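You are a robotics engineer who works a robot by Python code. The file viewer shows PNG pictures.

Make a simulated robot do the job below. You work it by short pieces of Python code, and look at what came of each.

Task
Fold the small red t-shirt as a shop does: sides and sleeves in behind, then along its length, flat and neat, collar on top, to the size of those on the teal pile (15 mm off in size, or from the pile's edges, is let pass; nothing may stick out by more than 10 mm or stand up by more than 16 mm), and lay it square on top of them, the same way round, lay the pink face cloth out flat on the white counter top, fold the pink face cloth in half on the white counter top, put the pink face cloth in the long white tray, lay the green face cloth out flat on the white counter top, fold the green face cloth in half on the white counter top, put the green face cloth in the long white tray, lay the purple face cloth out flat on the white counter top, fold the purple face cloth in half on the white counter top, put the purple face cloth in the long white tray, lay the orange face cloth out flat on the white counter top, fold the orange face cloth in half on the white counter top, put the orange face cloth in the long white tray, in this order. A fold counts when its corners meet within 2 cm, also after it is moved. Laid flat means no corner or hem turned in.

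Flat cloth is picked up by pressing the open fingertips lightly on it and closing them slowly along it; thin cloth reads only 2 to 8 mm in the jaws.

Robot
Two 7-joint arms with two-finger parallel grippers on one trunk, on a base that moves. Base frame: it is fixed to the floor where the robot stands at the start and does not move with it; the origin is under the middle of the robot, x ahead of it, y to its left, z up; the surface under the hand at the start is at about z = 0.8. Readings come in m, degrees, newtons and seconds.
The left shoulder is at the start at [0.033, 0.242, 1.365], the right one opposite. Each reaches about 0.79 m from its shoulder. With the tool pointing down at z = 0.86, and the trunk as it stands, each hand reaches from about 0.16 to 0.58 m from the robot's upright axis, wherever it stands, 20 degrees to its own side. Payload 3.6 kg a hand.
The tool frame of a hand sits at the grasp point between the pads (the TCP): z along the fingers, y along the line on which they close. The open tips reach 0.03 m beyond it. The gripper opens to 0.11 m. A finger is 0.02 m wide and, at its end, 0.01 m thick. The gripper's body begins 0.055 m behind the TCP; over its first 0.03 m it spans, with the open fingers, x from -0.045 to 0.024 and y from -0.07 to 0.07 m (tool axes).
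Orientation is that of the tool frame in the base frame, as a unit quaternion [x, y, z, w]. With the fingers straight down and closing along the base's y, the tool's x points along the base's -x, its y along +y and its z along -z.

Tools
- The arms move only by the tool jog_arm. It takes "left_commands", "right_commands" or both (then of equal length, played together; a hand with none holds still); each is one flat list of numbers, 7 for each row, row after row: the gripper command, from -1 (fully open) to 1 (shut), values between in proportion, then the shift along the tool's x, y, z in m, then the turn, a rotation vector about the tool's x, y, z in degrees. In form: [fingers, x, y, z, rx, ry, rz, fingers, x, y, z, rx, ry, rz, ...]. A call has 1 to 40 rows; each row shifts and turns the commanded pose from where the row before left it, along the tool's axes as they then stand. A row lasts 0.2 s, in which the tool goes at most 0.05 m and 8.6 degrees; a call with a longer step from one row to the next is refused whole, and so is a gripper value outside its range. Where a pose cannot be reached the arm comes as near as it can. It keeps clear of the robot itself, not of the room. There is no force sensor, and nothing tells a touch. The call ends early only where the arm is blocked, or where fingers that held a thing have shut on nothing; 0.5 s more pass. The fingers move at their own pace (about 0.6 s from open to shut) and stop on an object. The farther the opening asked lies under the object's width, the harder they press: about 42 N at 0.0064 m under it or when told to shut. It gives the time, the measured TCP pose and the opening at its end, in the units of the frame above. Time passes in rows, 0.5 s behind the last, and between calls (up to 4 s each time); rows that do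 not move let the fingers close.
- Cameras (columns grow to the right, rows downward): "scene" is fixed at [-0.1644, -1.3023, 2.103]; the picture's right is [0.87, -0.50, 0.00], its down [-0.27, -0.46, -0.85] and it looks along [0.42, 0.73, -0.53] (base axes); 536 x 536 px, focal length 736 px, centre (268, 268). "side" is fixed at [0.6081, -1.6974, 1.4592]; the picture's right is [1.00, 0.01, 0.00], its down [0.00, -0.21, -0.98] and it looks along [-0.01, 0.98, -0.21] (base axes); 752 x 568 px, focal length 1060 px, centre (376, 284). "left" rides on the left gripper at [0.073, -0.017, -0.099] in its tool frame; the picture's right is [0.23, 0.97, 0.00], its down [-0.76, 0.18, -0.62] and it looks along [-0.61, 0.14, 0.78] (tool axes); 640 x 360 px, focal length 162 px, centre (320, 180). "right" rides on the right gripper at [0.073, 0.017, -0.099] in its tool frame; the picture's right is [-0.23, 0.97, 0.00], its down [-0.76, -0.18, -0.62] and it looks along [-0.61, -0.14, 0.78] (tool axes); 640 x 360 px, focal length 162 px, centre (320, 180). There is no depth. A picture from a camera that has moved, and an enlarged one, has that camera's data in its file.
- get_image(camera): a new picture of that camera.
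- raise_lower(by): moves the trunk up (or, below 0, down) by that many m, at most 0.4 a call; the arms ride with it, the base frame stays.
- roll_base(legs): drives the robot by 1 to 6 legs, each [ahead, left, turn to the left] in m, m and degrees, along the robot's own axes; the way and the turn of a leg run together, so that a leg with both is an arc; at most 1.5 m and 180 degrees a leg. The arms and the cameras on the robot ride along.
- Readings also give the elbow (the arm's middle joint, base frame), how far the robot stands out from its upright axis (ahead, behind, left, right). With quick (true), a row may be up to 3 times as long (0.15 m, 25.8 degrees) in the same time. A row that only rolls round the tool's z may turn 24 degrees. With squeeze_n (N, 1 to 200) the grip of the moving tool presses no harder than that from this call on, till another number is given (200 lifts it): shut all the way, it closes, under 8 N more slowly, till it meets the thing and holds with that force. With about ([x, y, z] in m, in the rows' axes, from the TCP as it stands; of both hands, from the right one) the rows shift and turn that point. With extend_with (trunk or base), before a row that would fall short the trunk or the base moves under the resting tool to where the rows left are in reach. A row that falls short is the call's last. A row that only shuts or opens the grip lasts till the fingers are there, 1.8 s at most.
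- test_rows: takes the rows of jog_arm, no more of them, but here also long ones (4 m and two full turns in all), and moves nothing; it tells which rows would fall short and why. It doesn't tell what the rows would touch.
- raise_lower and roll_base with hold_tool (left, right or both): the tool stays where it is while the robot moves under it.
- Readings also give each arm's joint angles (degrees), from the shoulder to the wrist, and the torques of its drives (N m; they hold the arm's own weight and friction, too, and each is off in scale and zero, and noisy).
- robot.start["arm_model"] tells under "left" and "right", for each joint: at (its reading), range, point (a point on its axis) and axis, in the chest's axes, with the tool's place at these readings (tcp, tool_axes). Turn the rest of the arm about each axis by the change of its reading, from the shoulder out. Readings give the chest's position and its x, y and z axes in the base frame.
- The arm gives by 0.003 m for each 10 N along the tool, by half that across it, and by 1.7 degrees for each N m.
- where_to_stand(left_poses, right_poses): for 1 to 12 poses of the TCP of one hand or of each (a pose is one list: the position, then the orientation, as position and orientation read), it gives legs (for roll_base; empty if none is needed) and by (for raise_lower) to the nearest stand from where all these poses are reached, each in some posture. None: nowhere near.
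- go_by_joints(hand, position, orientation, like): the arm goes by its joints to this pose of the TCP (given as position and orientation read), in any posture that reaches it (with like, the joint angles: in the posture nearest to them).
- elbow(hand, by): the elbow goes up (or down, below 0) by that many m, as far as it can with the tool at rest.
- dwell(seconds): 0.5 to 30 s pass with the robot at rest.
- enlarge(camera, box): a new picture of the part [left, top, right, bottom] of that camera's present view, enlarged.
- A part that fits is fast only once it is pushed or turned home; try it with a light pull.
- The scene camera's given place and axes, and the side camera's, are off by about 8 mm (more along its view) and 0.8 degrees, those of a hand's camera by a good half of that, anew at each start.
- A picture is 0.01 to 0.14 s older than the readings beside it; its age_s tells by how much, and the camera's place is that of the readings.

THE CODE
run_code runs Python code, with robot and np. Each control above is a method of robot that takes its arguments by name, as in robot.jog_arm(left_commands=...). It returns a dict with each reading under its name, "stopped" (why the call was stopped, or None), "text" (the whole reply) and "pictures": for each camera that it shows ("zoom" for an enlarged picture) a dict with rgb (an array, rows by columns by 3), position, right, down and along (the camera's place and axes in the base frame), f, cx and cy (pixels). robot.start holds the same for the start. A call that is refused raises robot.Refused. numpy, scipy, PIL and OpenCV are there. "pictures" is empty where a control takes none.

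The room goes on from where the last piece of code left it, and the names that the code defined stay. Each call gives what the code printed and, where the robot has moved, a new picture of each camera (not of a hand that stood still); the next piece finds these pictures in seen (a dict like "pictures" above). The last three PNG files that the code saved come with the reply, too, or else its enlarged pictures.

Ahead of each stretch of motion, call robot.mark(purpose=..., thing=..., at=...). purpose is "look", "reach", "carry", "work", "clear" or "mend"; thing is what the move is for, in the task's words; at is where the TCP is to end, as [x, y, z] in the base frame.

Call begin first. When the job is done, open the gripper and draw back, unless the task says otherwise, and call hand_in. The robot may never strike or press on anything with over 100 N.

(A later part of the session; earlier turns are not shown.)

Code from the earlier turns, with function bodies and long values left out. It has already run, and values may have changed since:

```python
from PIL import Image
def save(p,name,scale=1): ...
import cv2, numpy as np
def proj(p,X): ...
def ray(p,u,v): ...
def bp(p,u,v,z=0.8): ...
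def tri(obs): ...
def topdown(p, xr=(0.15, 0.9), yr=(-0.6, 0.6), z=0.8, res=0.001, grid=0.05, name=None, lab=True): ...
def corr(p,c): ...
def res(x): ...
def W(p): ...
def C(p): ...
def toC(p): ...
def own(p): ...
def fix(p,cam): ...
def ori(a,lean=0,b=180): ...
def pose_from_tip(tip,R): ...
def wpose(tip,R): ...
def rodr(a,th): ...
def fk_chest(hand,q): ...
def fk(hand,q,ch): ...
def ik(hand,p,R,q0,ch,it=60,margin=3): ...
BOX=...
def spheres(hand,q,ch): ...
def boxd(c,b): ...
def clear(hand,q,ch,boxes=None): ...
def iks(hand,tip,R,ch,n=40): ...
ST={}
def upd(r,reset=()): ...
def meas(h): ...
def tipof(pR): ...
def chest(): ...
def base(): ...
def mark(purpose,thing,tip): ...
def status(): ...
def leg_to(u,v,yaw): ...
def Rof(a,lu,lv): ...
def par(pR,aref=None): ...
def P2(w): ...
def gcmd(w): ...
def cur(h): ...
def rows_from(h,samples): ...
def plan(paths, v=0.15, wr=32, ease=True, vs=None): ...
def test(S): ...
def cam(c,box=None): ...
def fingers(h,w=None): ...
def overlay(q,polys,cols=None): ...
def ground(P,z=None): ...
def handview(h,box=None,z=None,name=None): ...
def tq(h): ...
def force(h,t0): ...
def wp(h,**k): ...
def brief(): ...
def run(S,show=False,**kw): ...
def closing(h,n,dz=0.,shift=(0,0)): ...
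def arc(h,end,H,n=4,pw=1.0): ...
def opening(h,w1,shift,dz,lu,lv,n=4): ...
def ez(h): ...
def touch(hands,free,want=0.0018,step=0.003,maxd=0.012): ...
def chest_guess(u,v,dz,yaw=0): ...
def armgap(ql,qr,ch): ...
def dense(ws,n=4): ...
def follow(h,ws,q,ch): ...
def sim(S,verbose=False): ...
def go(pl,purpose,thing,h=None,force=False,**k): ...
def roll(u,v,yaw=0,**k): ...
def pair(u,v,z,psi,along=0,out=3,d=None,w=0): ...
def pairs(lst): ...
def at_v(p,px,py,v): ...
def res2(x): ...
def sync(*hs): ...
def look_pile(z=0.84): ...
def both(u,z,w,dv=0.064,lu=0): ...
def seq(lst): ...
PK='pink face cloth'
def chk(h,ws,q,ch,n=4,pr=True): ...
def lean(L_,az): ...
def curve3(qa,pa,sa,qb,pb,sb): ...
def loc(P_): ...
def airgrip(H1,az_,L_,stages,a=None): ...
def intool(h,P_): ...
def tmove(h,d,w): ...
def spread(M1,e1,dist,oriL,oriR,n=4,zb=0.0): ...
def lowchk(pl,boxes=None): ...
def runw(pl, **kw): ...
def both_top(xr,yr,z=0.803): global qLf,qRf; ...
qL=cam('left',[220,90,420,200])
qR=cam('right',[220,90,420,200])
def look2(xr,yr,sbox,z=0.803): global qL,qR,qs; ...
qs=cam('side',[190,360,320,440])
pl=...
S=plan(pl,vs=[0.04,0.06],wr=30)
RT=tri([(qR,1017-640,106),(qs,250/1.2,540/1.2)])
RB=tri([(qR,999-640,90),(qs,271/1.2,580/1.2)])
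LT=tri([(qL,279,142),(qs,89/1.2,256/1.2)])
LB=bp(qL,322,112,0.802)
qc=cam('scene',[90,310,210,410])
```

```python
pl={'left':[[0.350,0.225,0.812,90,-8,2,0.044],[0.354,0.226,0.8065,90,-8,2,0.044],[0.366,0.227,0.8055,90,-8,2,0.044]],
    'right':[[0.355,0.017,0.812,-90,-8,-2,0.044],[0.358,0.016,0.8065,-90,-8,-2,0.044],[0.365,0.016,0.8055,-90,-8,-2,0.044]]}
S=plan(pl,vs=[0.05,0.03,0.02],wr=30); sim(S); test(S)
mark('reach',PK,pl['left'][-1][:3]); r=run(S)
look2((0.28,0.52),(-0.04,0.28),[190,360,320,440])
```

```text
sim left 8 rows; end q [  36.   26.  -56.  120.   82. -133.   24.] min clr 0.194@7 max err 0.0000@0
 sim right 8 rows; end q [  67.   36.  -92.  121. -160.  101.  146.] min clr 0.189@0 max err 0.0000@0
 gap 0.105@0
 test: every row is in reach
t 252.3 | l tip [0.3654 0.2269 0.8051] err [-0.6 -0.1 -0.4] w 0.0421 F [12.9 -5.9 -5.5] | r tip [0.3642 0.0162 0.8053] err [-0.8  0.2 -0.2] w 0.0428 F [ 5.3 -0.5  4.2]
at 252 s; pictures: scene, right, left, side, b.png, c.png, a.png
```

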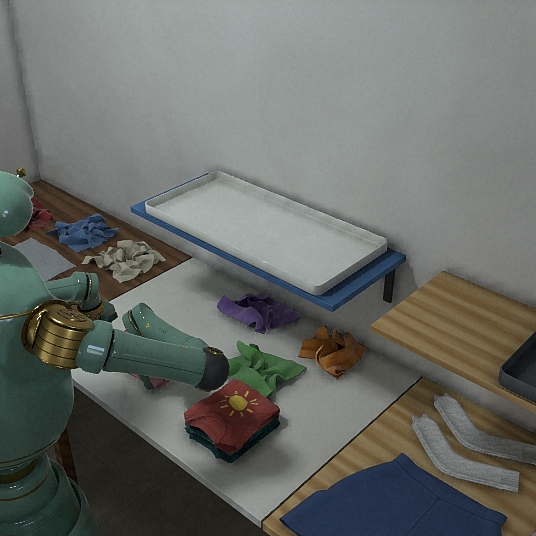

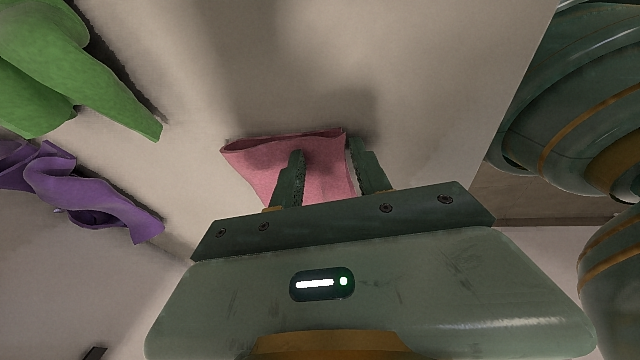

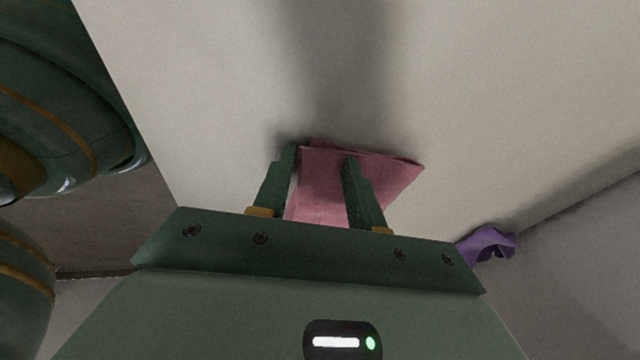

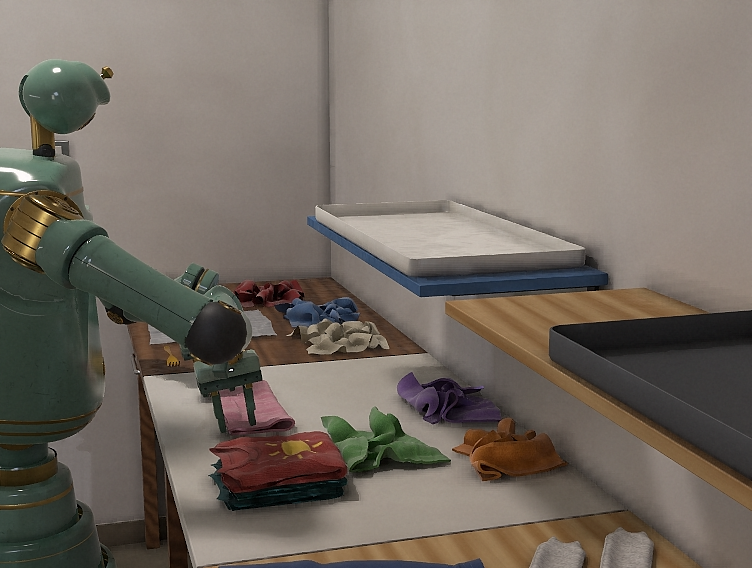

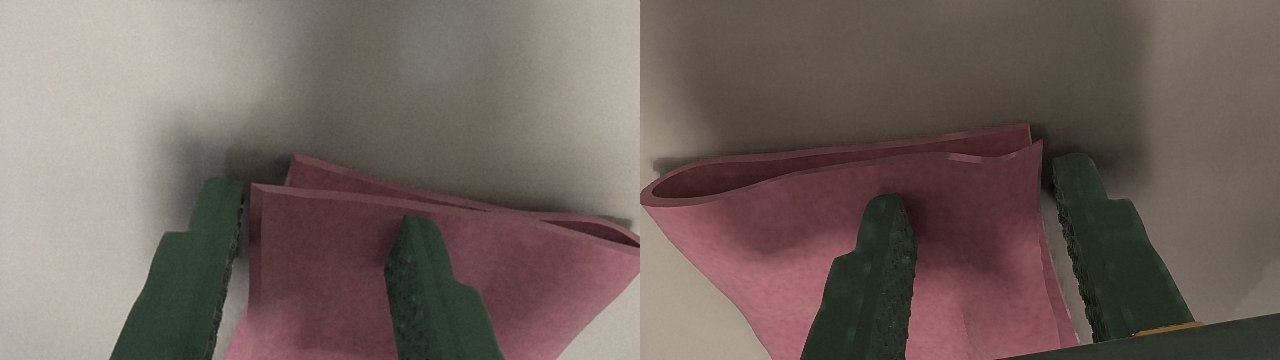

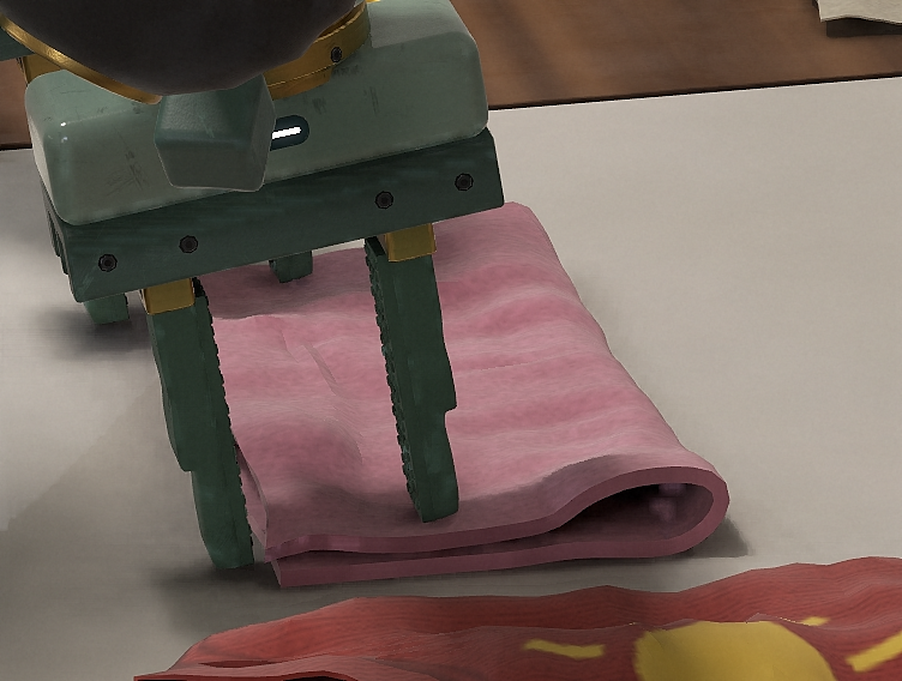

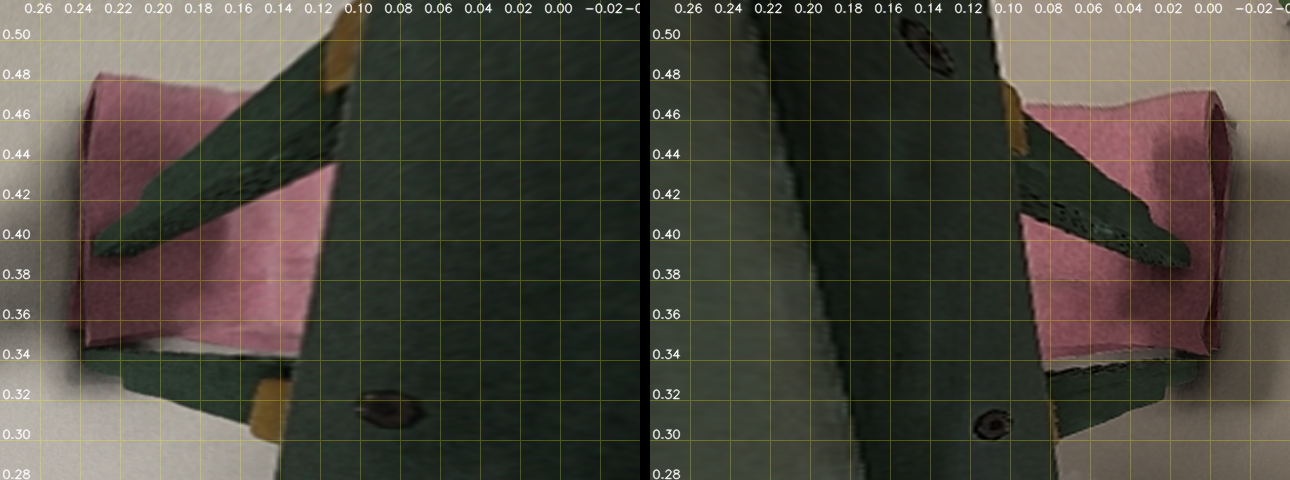

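```python
pl={h:[wp(h,z=0.8015)] for h in ['left','right']}
r=run(plan(pl,v=0.02))
touch(['left','right'],{'left':0.0,'right':0.0},want=0.0012,step=0.002,maxd=0.006)
r=run({'left':closing('left',5,dz=-0.0005),'right':closing('right',5,dz=-0.0005)},squeeze_n=20)
look2((0.28,0.52),(-0.04,0.28),[190,360,320,440])
```

```text
t 253.4 | l tip [0.3663 0.2268 0.8027] err [ 0.3 -0.2  1.2] w 0.0450 F [12.5 -3.9 -0.8] | r tip [0.3649 0.0164 0.8025] err [-0.1  0.4  1. ] w 0.0428 F [ 4.5 -0.2  7.7]
t 257.5 | l tip [0.3658 0.2266 0.803 ] err [-0.2 -0.4  2. ] w 0.0068 F [15.5 -6.7 -0.6] | r tip [0.3647 0.0168 0.8034] err [-0.3  0.8  2.4] w 0.0061 F [ 3.9 -0.  13.1]
at 258 s; pictures: scene, right, left, side, b.png, c.png, a.png
```

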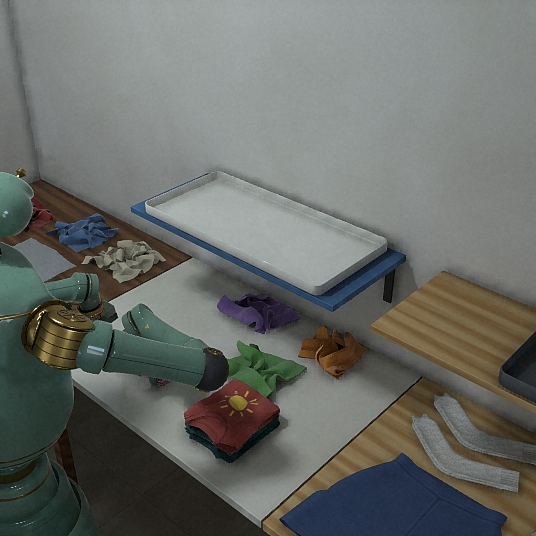

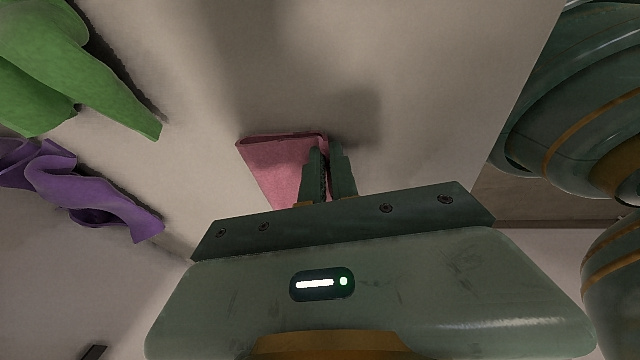

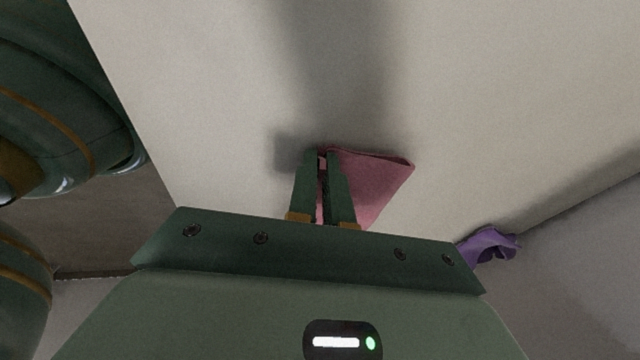

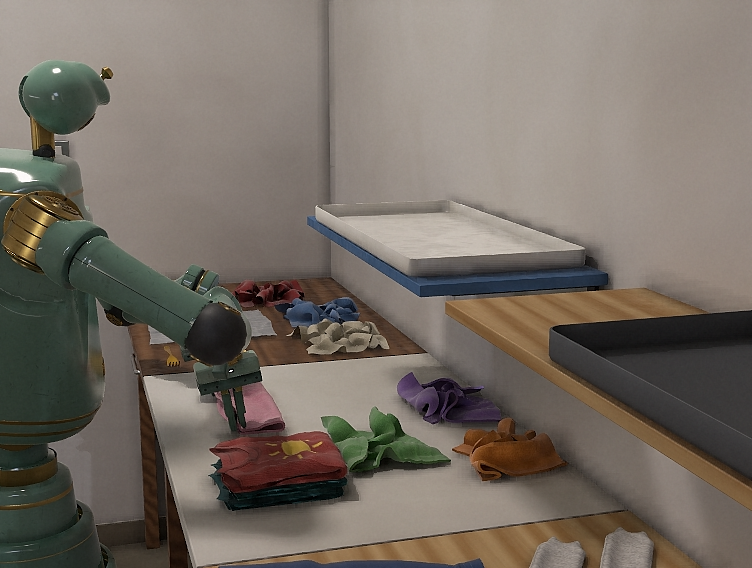

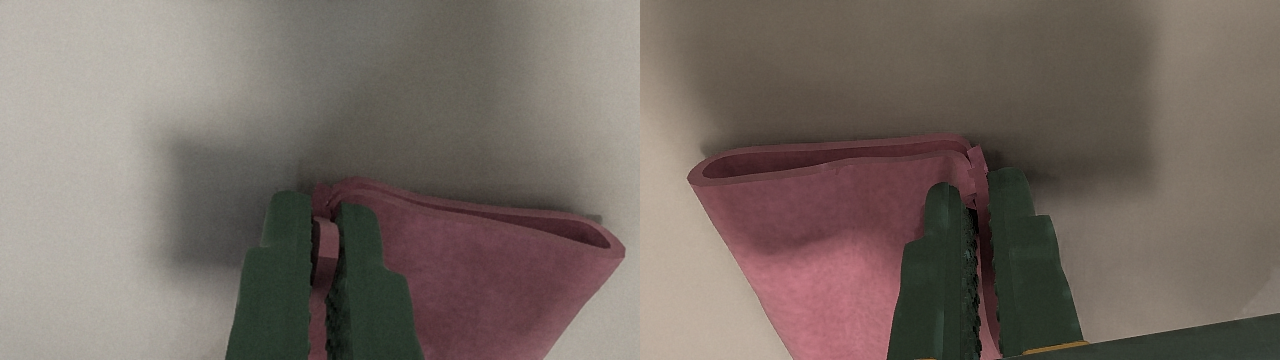

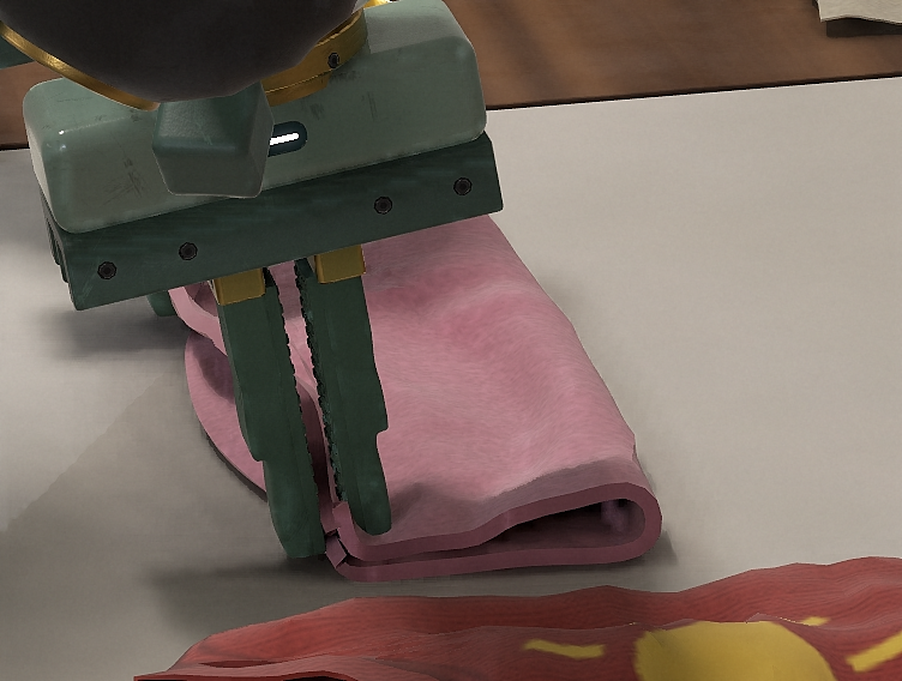

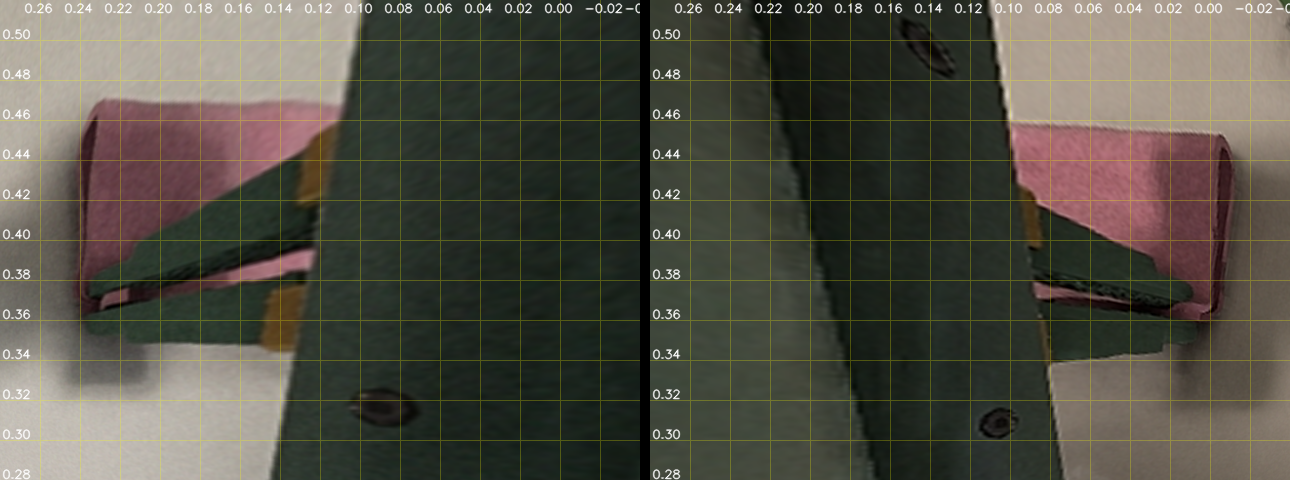

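```python
pl={h:[wp(h,d=[0.002,0,0.02],lu=-6),wp(h,d=[0.012,0,0.05],lu=-3)] for h in ['left','right']}
S=plan(pl,v=0.08); mark('carry',PK,pl['left'][-1][:3]); r=run(S)
qL=cam('left',[260,100,400,190]); qR=cam('right',[240,100,380,190])
Image.fromarray(np.hstack([qL['rgb'],qR['rgb']])).save('b.png')
qs=cam('side',[190,340,320,440]); save(qs,'c.png',1.2)
```

```text
t 259.1 | l tip [0.3777 0.2268 0.8512] err [-0.3 -0.2  0.2] w 0.0047 F [ 6.  -2.9 -1.7] | r tip [0.3766 0.0166 0.8505] err [-0.4  0.6 -0.5] w 0.0058 F [3.2 0.2 6.8]
at 259 s; pictures: scene, right, left, side, b.png, c.png
```

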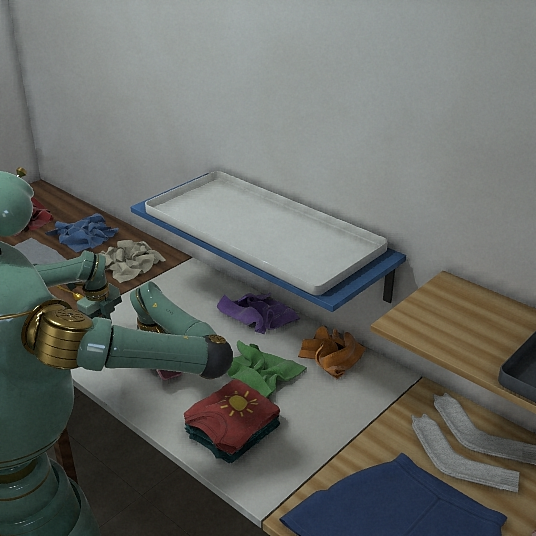

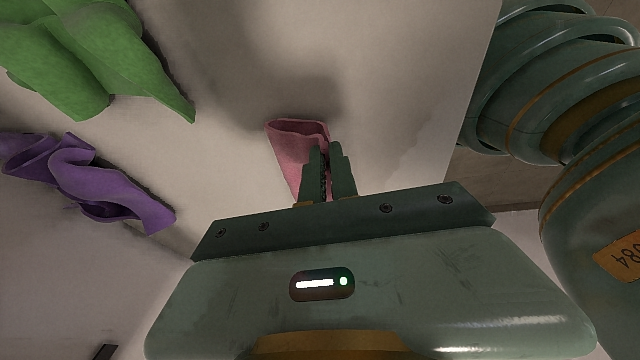

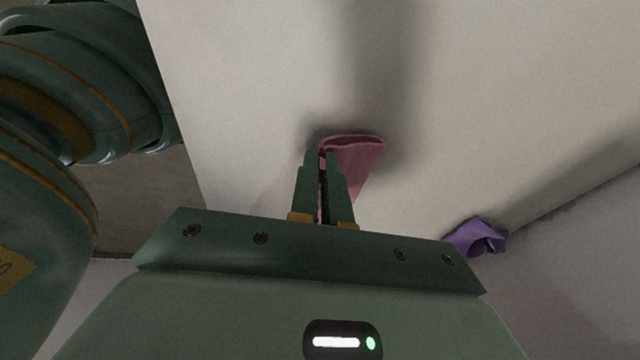

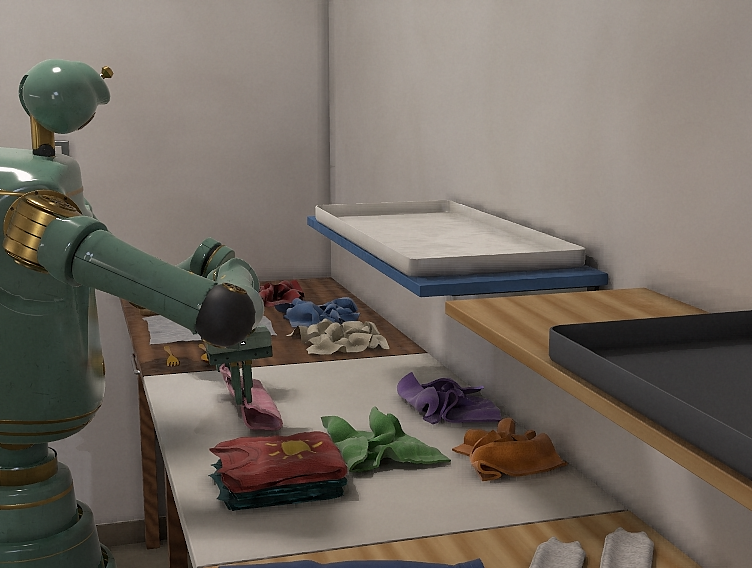

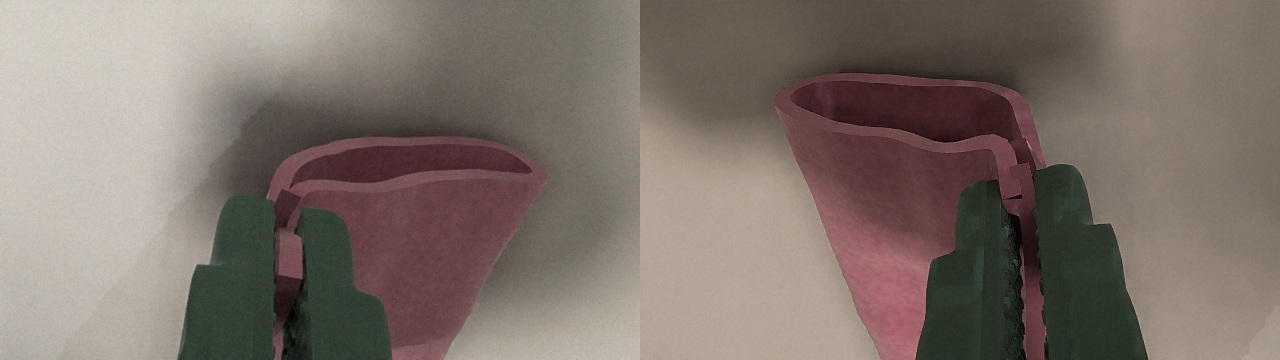

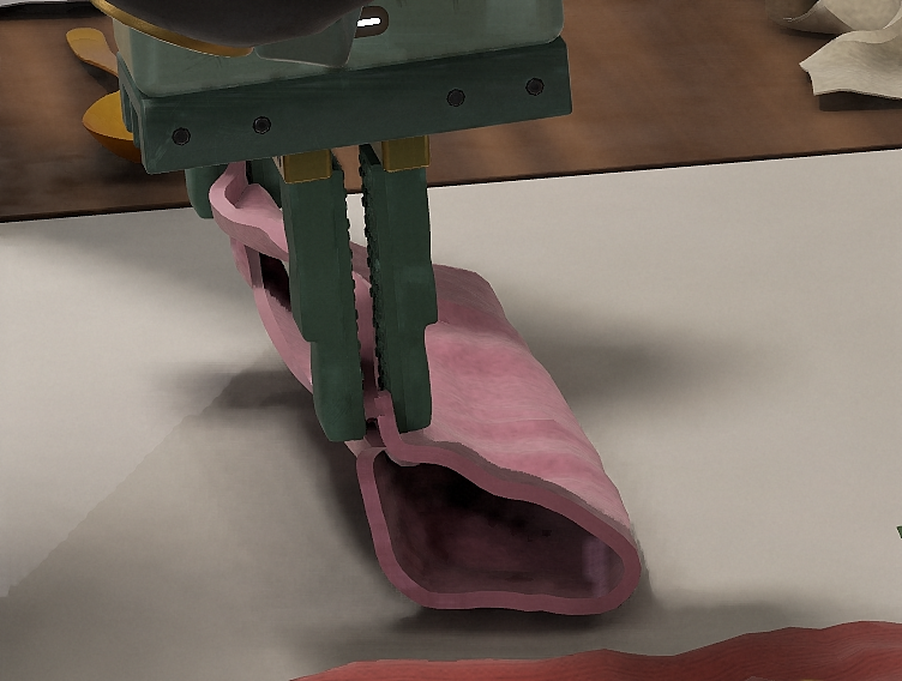

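```python
qL=cam('left',[295,130,355,190]); qR=cam('right',[295,120,355,180])
Image.fromarray(np.hstack([qL['rgb'],qR['rgb']])).save('b.png')
qs=cam('side',[212,355,272,420]); save(qs,'c.png',1.4)
qc=cam('scene',[110,320,200,400]); save(qc,'a.png',1.4)
```

```text
at 259 s; pictures: b.png, c.png, a.png
```

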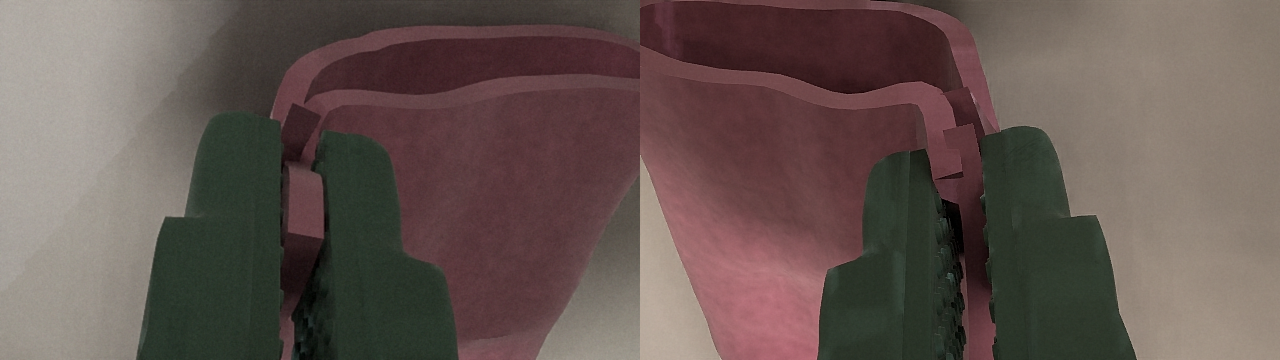

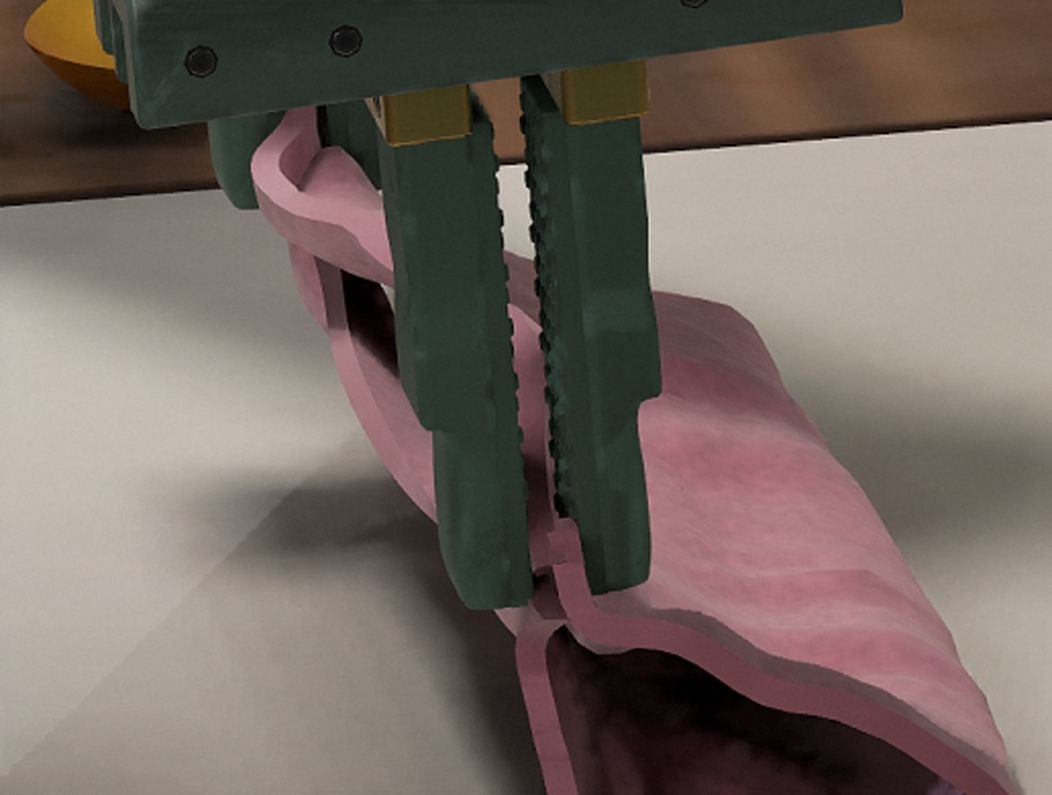

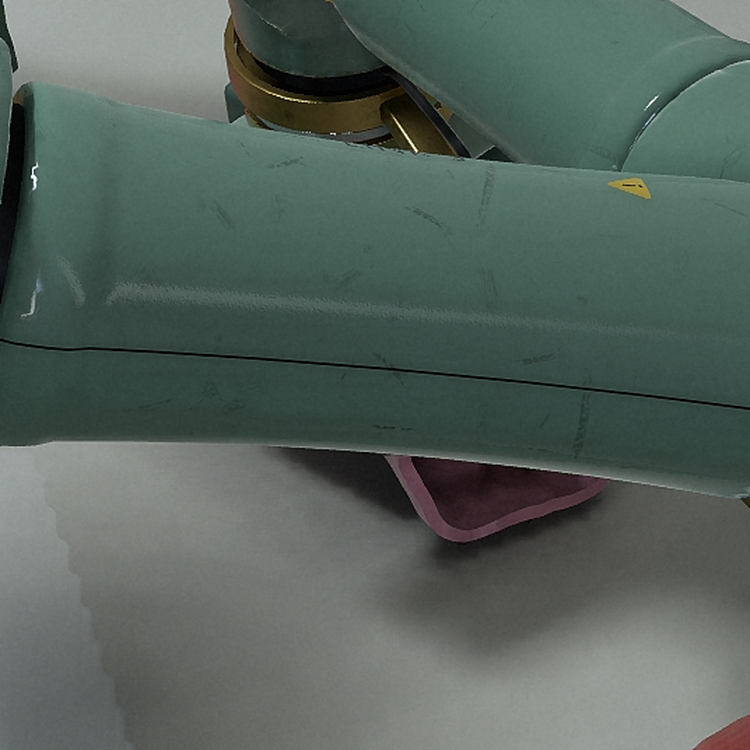

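```python
qc=cam('scene',[125,150,415,320]); save(qc,'a.png',2.2)
qs=cam('side',[295,180,625,310]); save(qs,'b.png',1.7)
topdown(cam('scene'),xr=(0.52,0.92),yr=(-0.45,0.37),z=1.165,res=0.0007,grid=0.05,name='c.png');
```

```text
at 259 s; pictures: a.png, b.png, c.png
```

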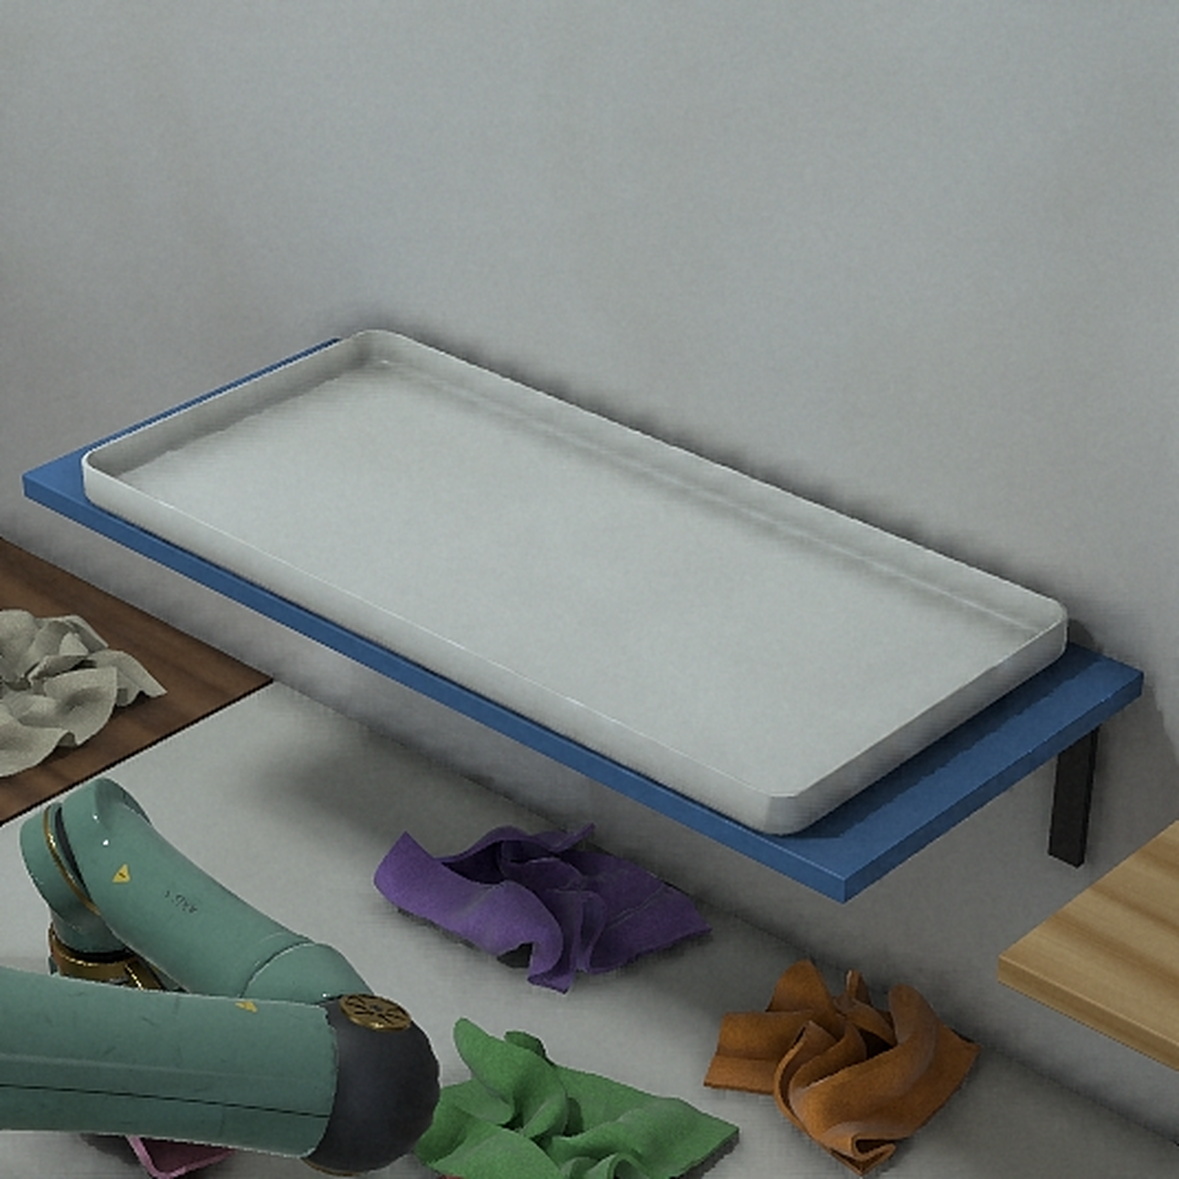

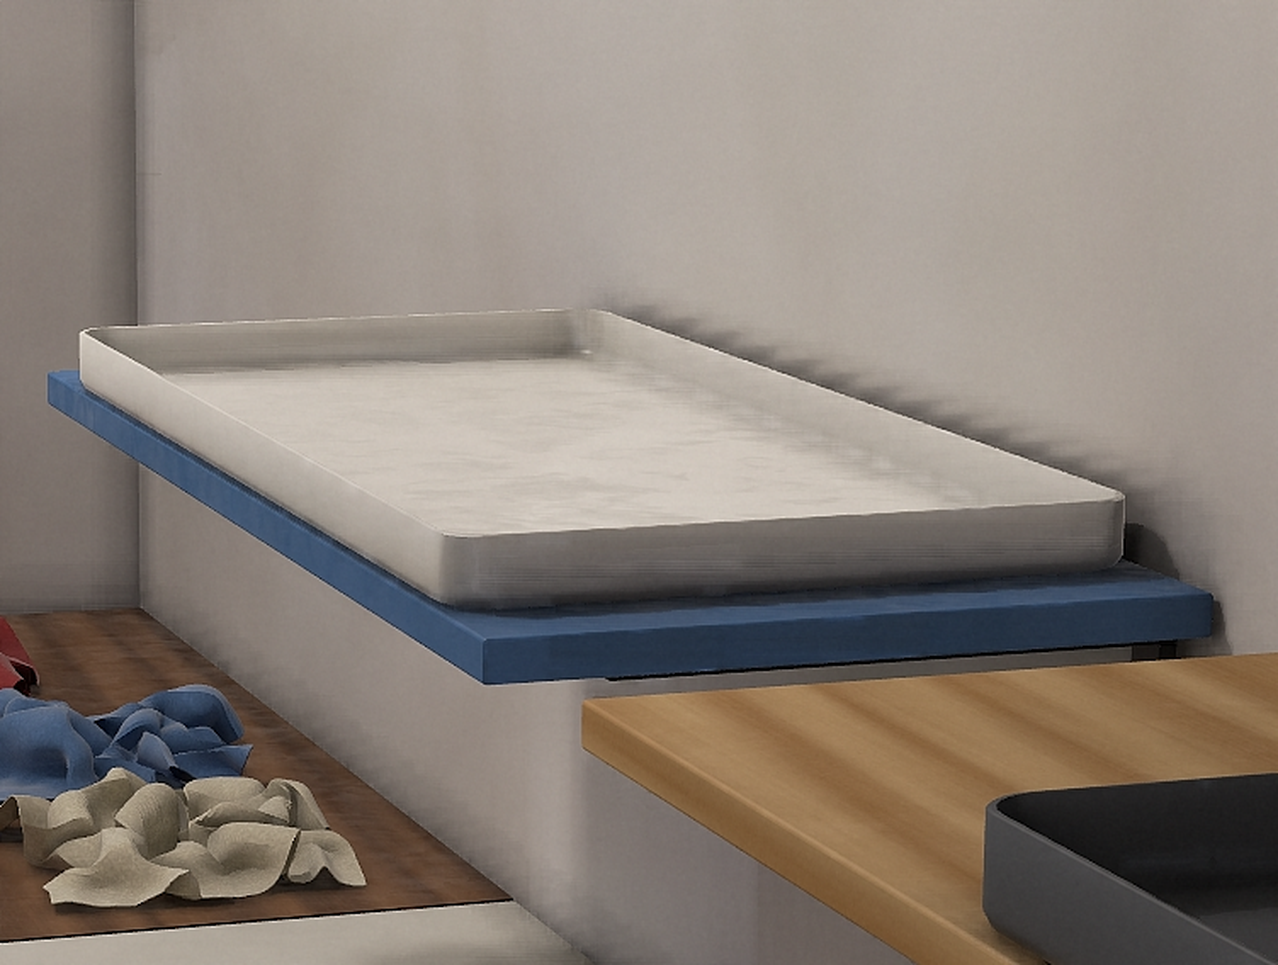

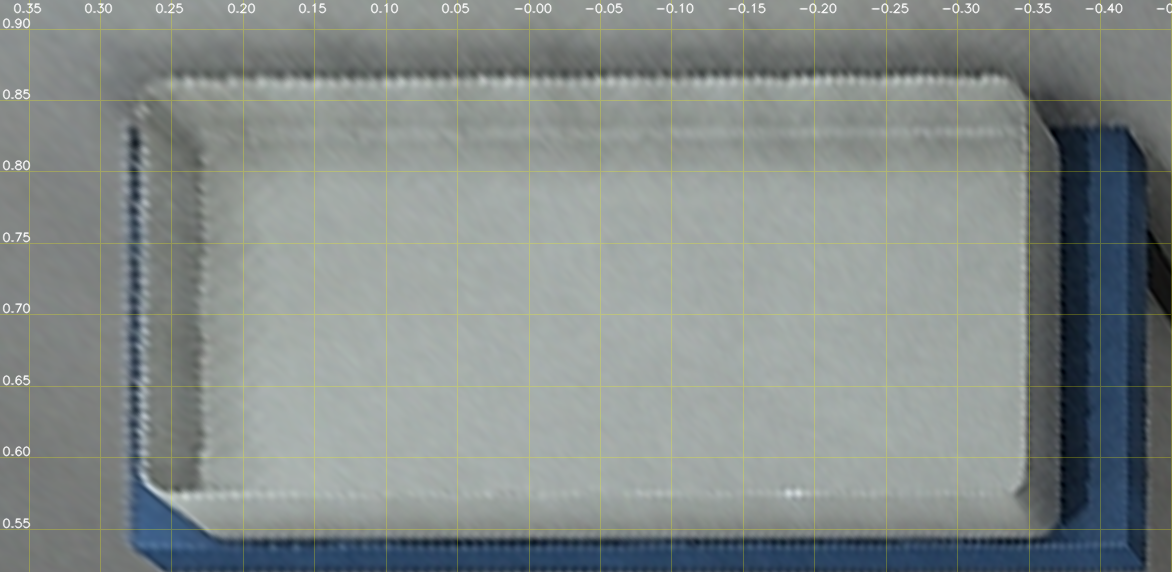

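```python
print(tri([(qc,782/2.2,797/2.2),(qs,465/1.7,536/1.7)]),tri([(qc,1066/2.2,612/2.2),(qs,1122/1.7,495/1.7)]))
print(ST['stands out'])
BOX['tray']=([0.573,-0.35,1.13],[0.867,0.272,1.168])
def armclr(h,q_,ch_):
    S_=spheres(h,q_,ch_); return [round(float(min(boxd(c,BOX[b]) for b in BOX)-r_),3) for c,r_ in S_]
ch=chest_guess(0.035,0.125,-0.17)
for h,v_,a_,lv_ in [('left',0.227,90,2),('right',0.017,-90,-2)]:
    ws=[[0.42,v_,0.93,a_,-3,lv_,0],[0.47,v_,1.10,a_,-15,lv_,0],[0.50,v_,1.26,a_,-30,lv_,0],[0.60,v_,1.30,a_,-40,lv_,0],[0.72,v_,1.26,a_,-44,lv_,0],[0.78,v_,1.21,a_,-42,lv_,0],[0.755,v_,1.15,a_,-33,lv_,0]]
    Q_,E_=chk(h,ws,np.array(ST[h+'_joint angles']),ch)
    print(armclr(h,Q_[-1],ch))
```

```text
(array([ 0.5795, -0.3429,  1.1658]), [np.float64(0.0012), np.float64(0.0012)]) (array([ 0.8555, -0.3462,  1.1686]), [np.float64(0.0006), np.float64(0.0006)])
[0.44, 0.31, 0.43, 0.46]
   left [94, 29, -62, 119, 143, -147, 54] err 0.000 clr 0.069
   left [116, 26, -60, 107, 151, -153, 52] err 0.000 clr 0.198
   left [107, 15, -47, 90, 129, -162, 37] err 0.000 clr 0.163
   left [94, -2, -25, 68, 67, -134, -14] err 0.000 clr 0.084
   left [97, -2, -31, 47, 58, -109, -30] err 0.000 clr 0.062
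   left [90, -2, -29, 52, 63, -120, -24] err 0.000 clr 0.018
[0.319, 0.275, 0.231, 0.188, 0.144, 0.101, 0.091, 0.045, 0.038, 0.04, 0.049, 0.065, 0.082, 0.099, 0.116, 0.108, 0.086, 0.052, 0.019, 0.018, 0.046, 0.045, 0.073, 0.073, 0.071]
   right [105, 34, -75, 119, -134, 126, 131] err 0.000 clr 0.069
   right [126, 31, -73, 107, -134, 131, 120] err 0.000 clr 0.198
   right [126, 26, -76, 90, -141, 120, 112] err 0.000 clr 0.172
   right [116, 18, -76, 68, -145, 102, 107] err 0.000 clr 0.108
   right [111, 9, -75, 48, -144, 92, 101] err 0.000 clr 0.062
   right [107, 12, -77, 53, -142, 97, 101] err 0.000 clr 0.018
[0.32, 0.279, 0.238, 0.198, 0.159, 0.122, 0.112, 0.082, 0.079, 0.08, 0.084, 0.091, 0.1, 0.108, 0.116, 0.108, 0.086, 0.052, 0.073, 0.073, 0.046, 0.045, 0.019, 0.018, 0.061]
at 259 s; pictures: none, as the robot has not moved
```

```python
pl={h:[wp(h,u=0.395,z=0.89,lu=-3),wp(h,u=0.405,z=0.96,lu=-5)] for h in ['left','right']}
S=plan(pl,v=0.10); mark('carry',PK,pl['left'][-1][:3]); r=run(S)
qL=cam('left',[260,100,400,190]); qR=cam('right',[240,100,380,190])
Image.fromarray(np.hstack([qL['rgb'],qR['rgb']])).save('b.png')
qs=cam('side',[190,290,340,440]); save(qs,'c.png',1.2)
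```

```text
t 261.2 | l tip [0.4043 0.2272 0.9598] err [-0.7  0.2 -0.2] w 0.0047 F [-2.1 -2.2  1.2] | r tip [0.4048 0.0165 0.9597] err [-0.2  0.5 -0.3] w 0.0058 F [-2.9  1.5  5.7]
at 262 s; pictures: scene, right, left, side, b.png, c.png
```

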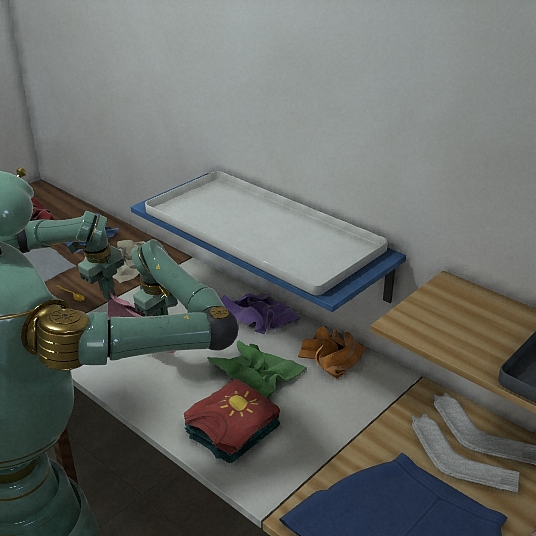

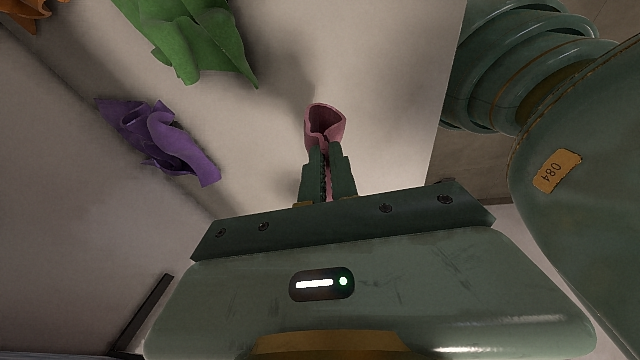

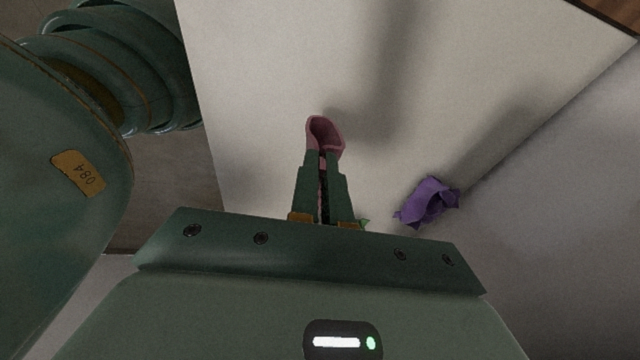

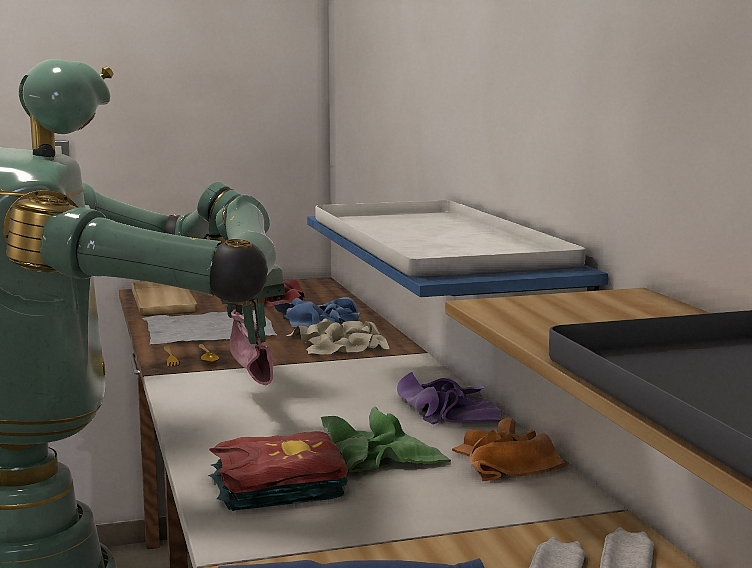

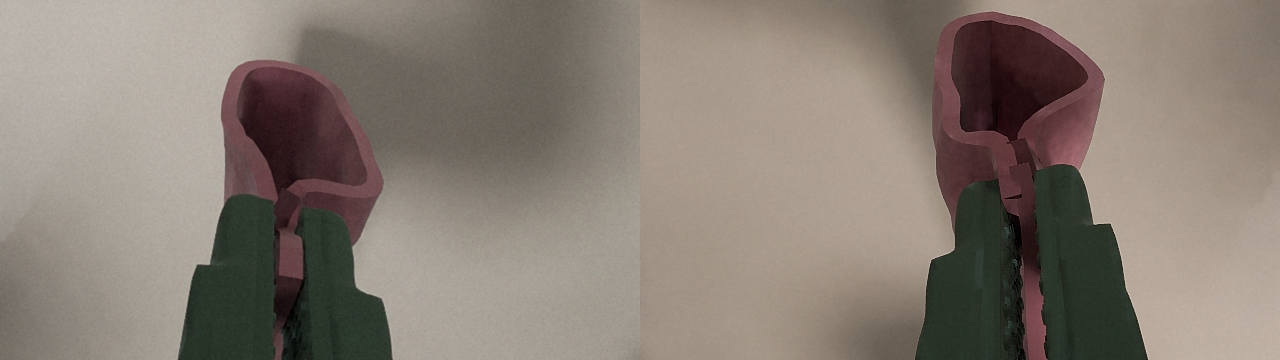

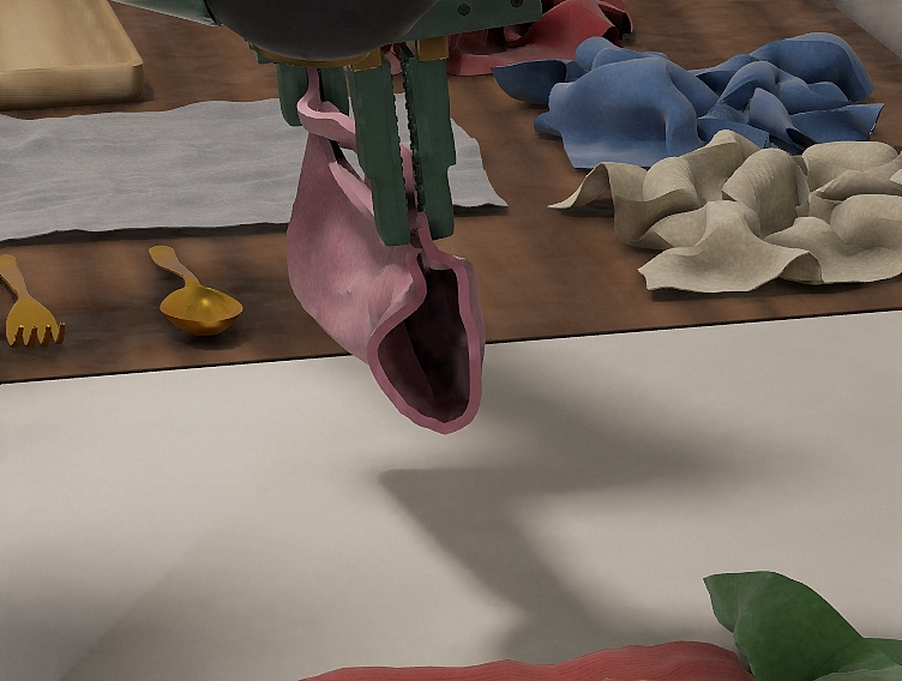

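```python
mark('carry',PK,[0.79,0.224,1.235])
r=roll(0.033,0.124,0); sync('left','right')
l0,r0=cur('left'),cur('right'); dv=l0[1]-r0[1]; print(l0,r0,dv)
dv=0.211
prof=[(0.465,1.06,-9),(0.485,1.18,-18),(0.53,1.265,-28),(0.62,1.29,-36),(0.72,1.275,-41),(0.785,1.235,-42)]
pl={'left':[[u_,0.224,z_,90,l_,3,0] for u_,z_,l_ in prof],'right':[[u_,0.224-dv,z_,-90,l_,-2,0] for u_,z_,l_ in prof]}
S=plan(pl,v=0.17,wr=30); sim(S); test(S)
```

```text
base [0.0282 0.1208 0.3   ]
t 263.2 | l tip [0.4427 0.2232 0.9596] err [ 5.2  0.4 -0.4] w 0.0047 F [-1.7 -2.3 -0.7] | r tip [0.443  0.0128 0.9594] err [ 4.4  1.  -0.6] w 0.0058 F [-2.9  0.2  6.5]
[ 0.4427  0.2232  0.9596 89.9097 -4.9128  2.2237  0.    ] [  0.443    0.0128   0.9594 -90.0222  -5.1282  -1.9284   0.    ] 0.21038031203810706
 sim left 19 rows; end q [ 105.   -4.  -32.   34.   57. -102.  -37.] min clr 0.049@3 max err 0.0000@0
 sim right 19 rows; end q [ 114.    4.  -74.   35. -141.   90.   94.] min clr 0.049@3 max err 0.0000@0
 gap 0.111@0
 test: every row is in reach
at 263 s; pictures: scene, right, left, side
```

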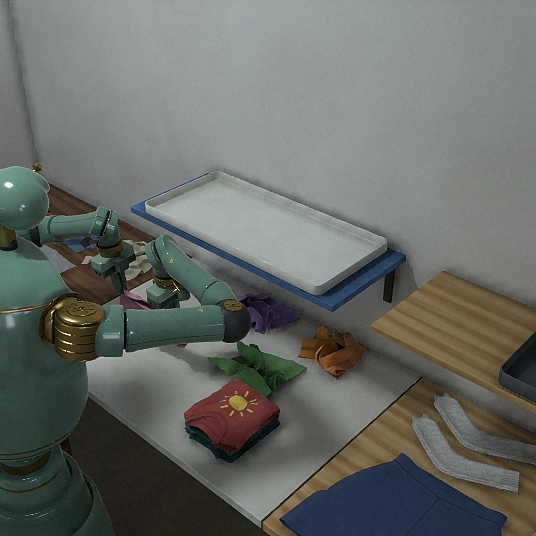

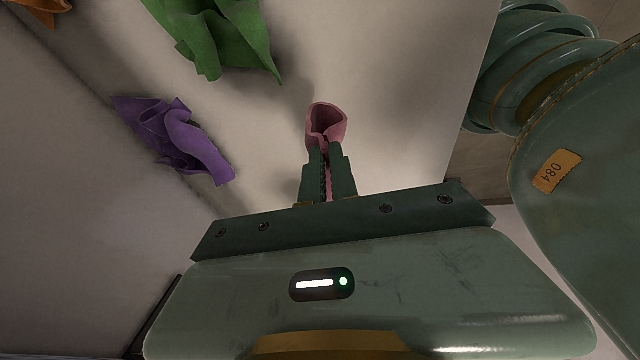

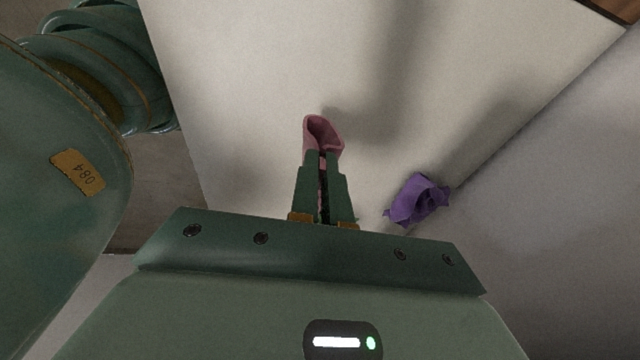

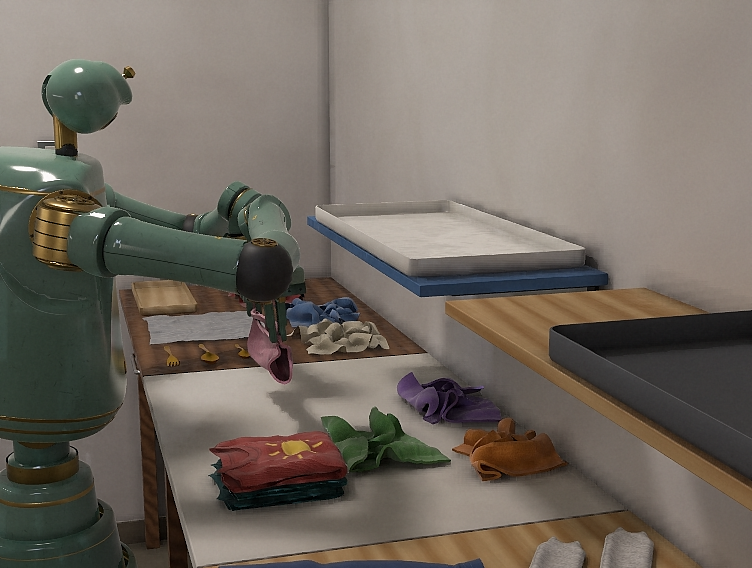

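```python
r=run(S)
qs=cam('side',[340,130,560,290]); save(qs,'c.png',1.4)
qc=cam('scene',[150,110,330,270]); save(qc,'a.png',1.5)
```

```text
t 268.1 | l tip [0.7835 0.2242 1.2356] err [-1.5  0.2  0.6] w 0.0043 F [ 1.  -4.3 -8.4] | r tip [0.7845 0.0129 1.2355] err [-0.5 -0.1  0.5] w 0.0058 F [-1.7  3.9 -2.8]
at 269 s; pictures: scene, right, left, side, c.png, a.png
```

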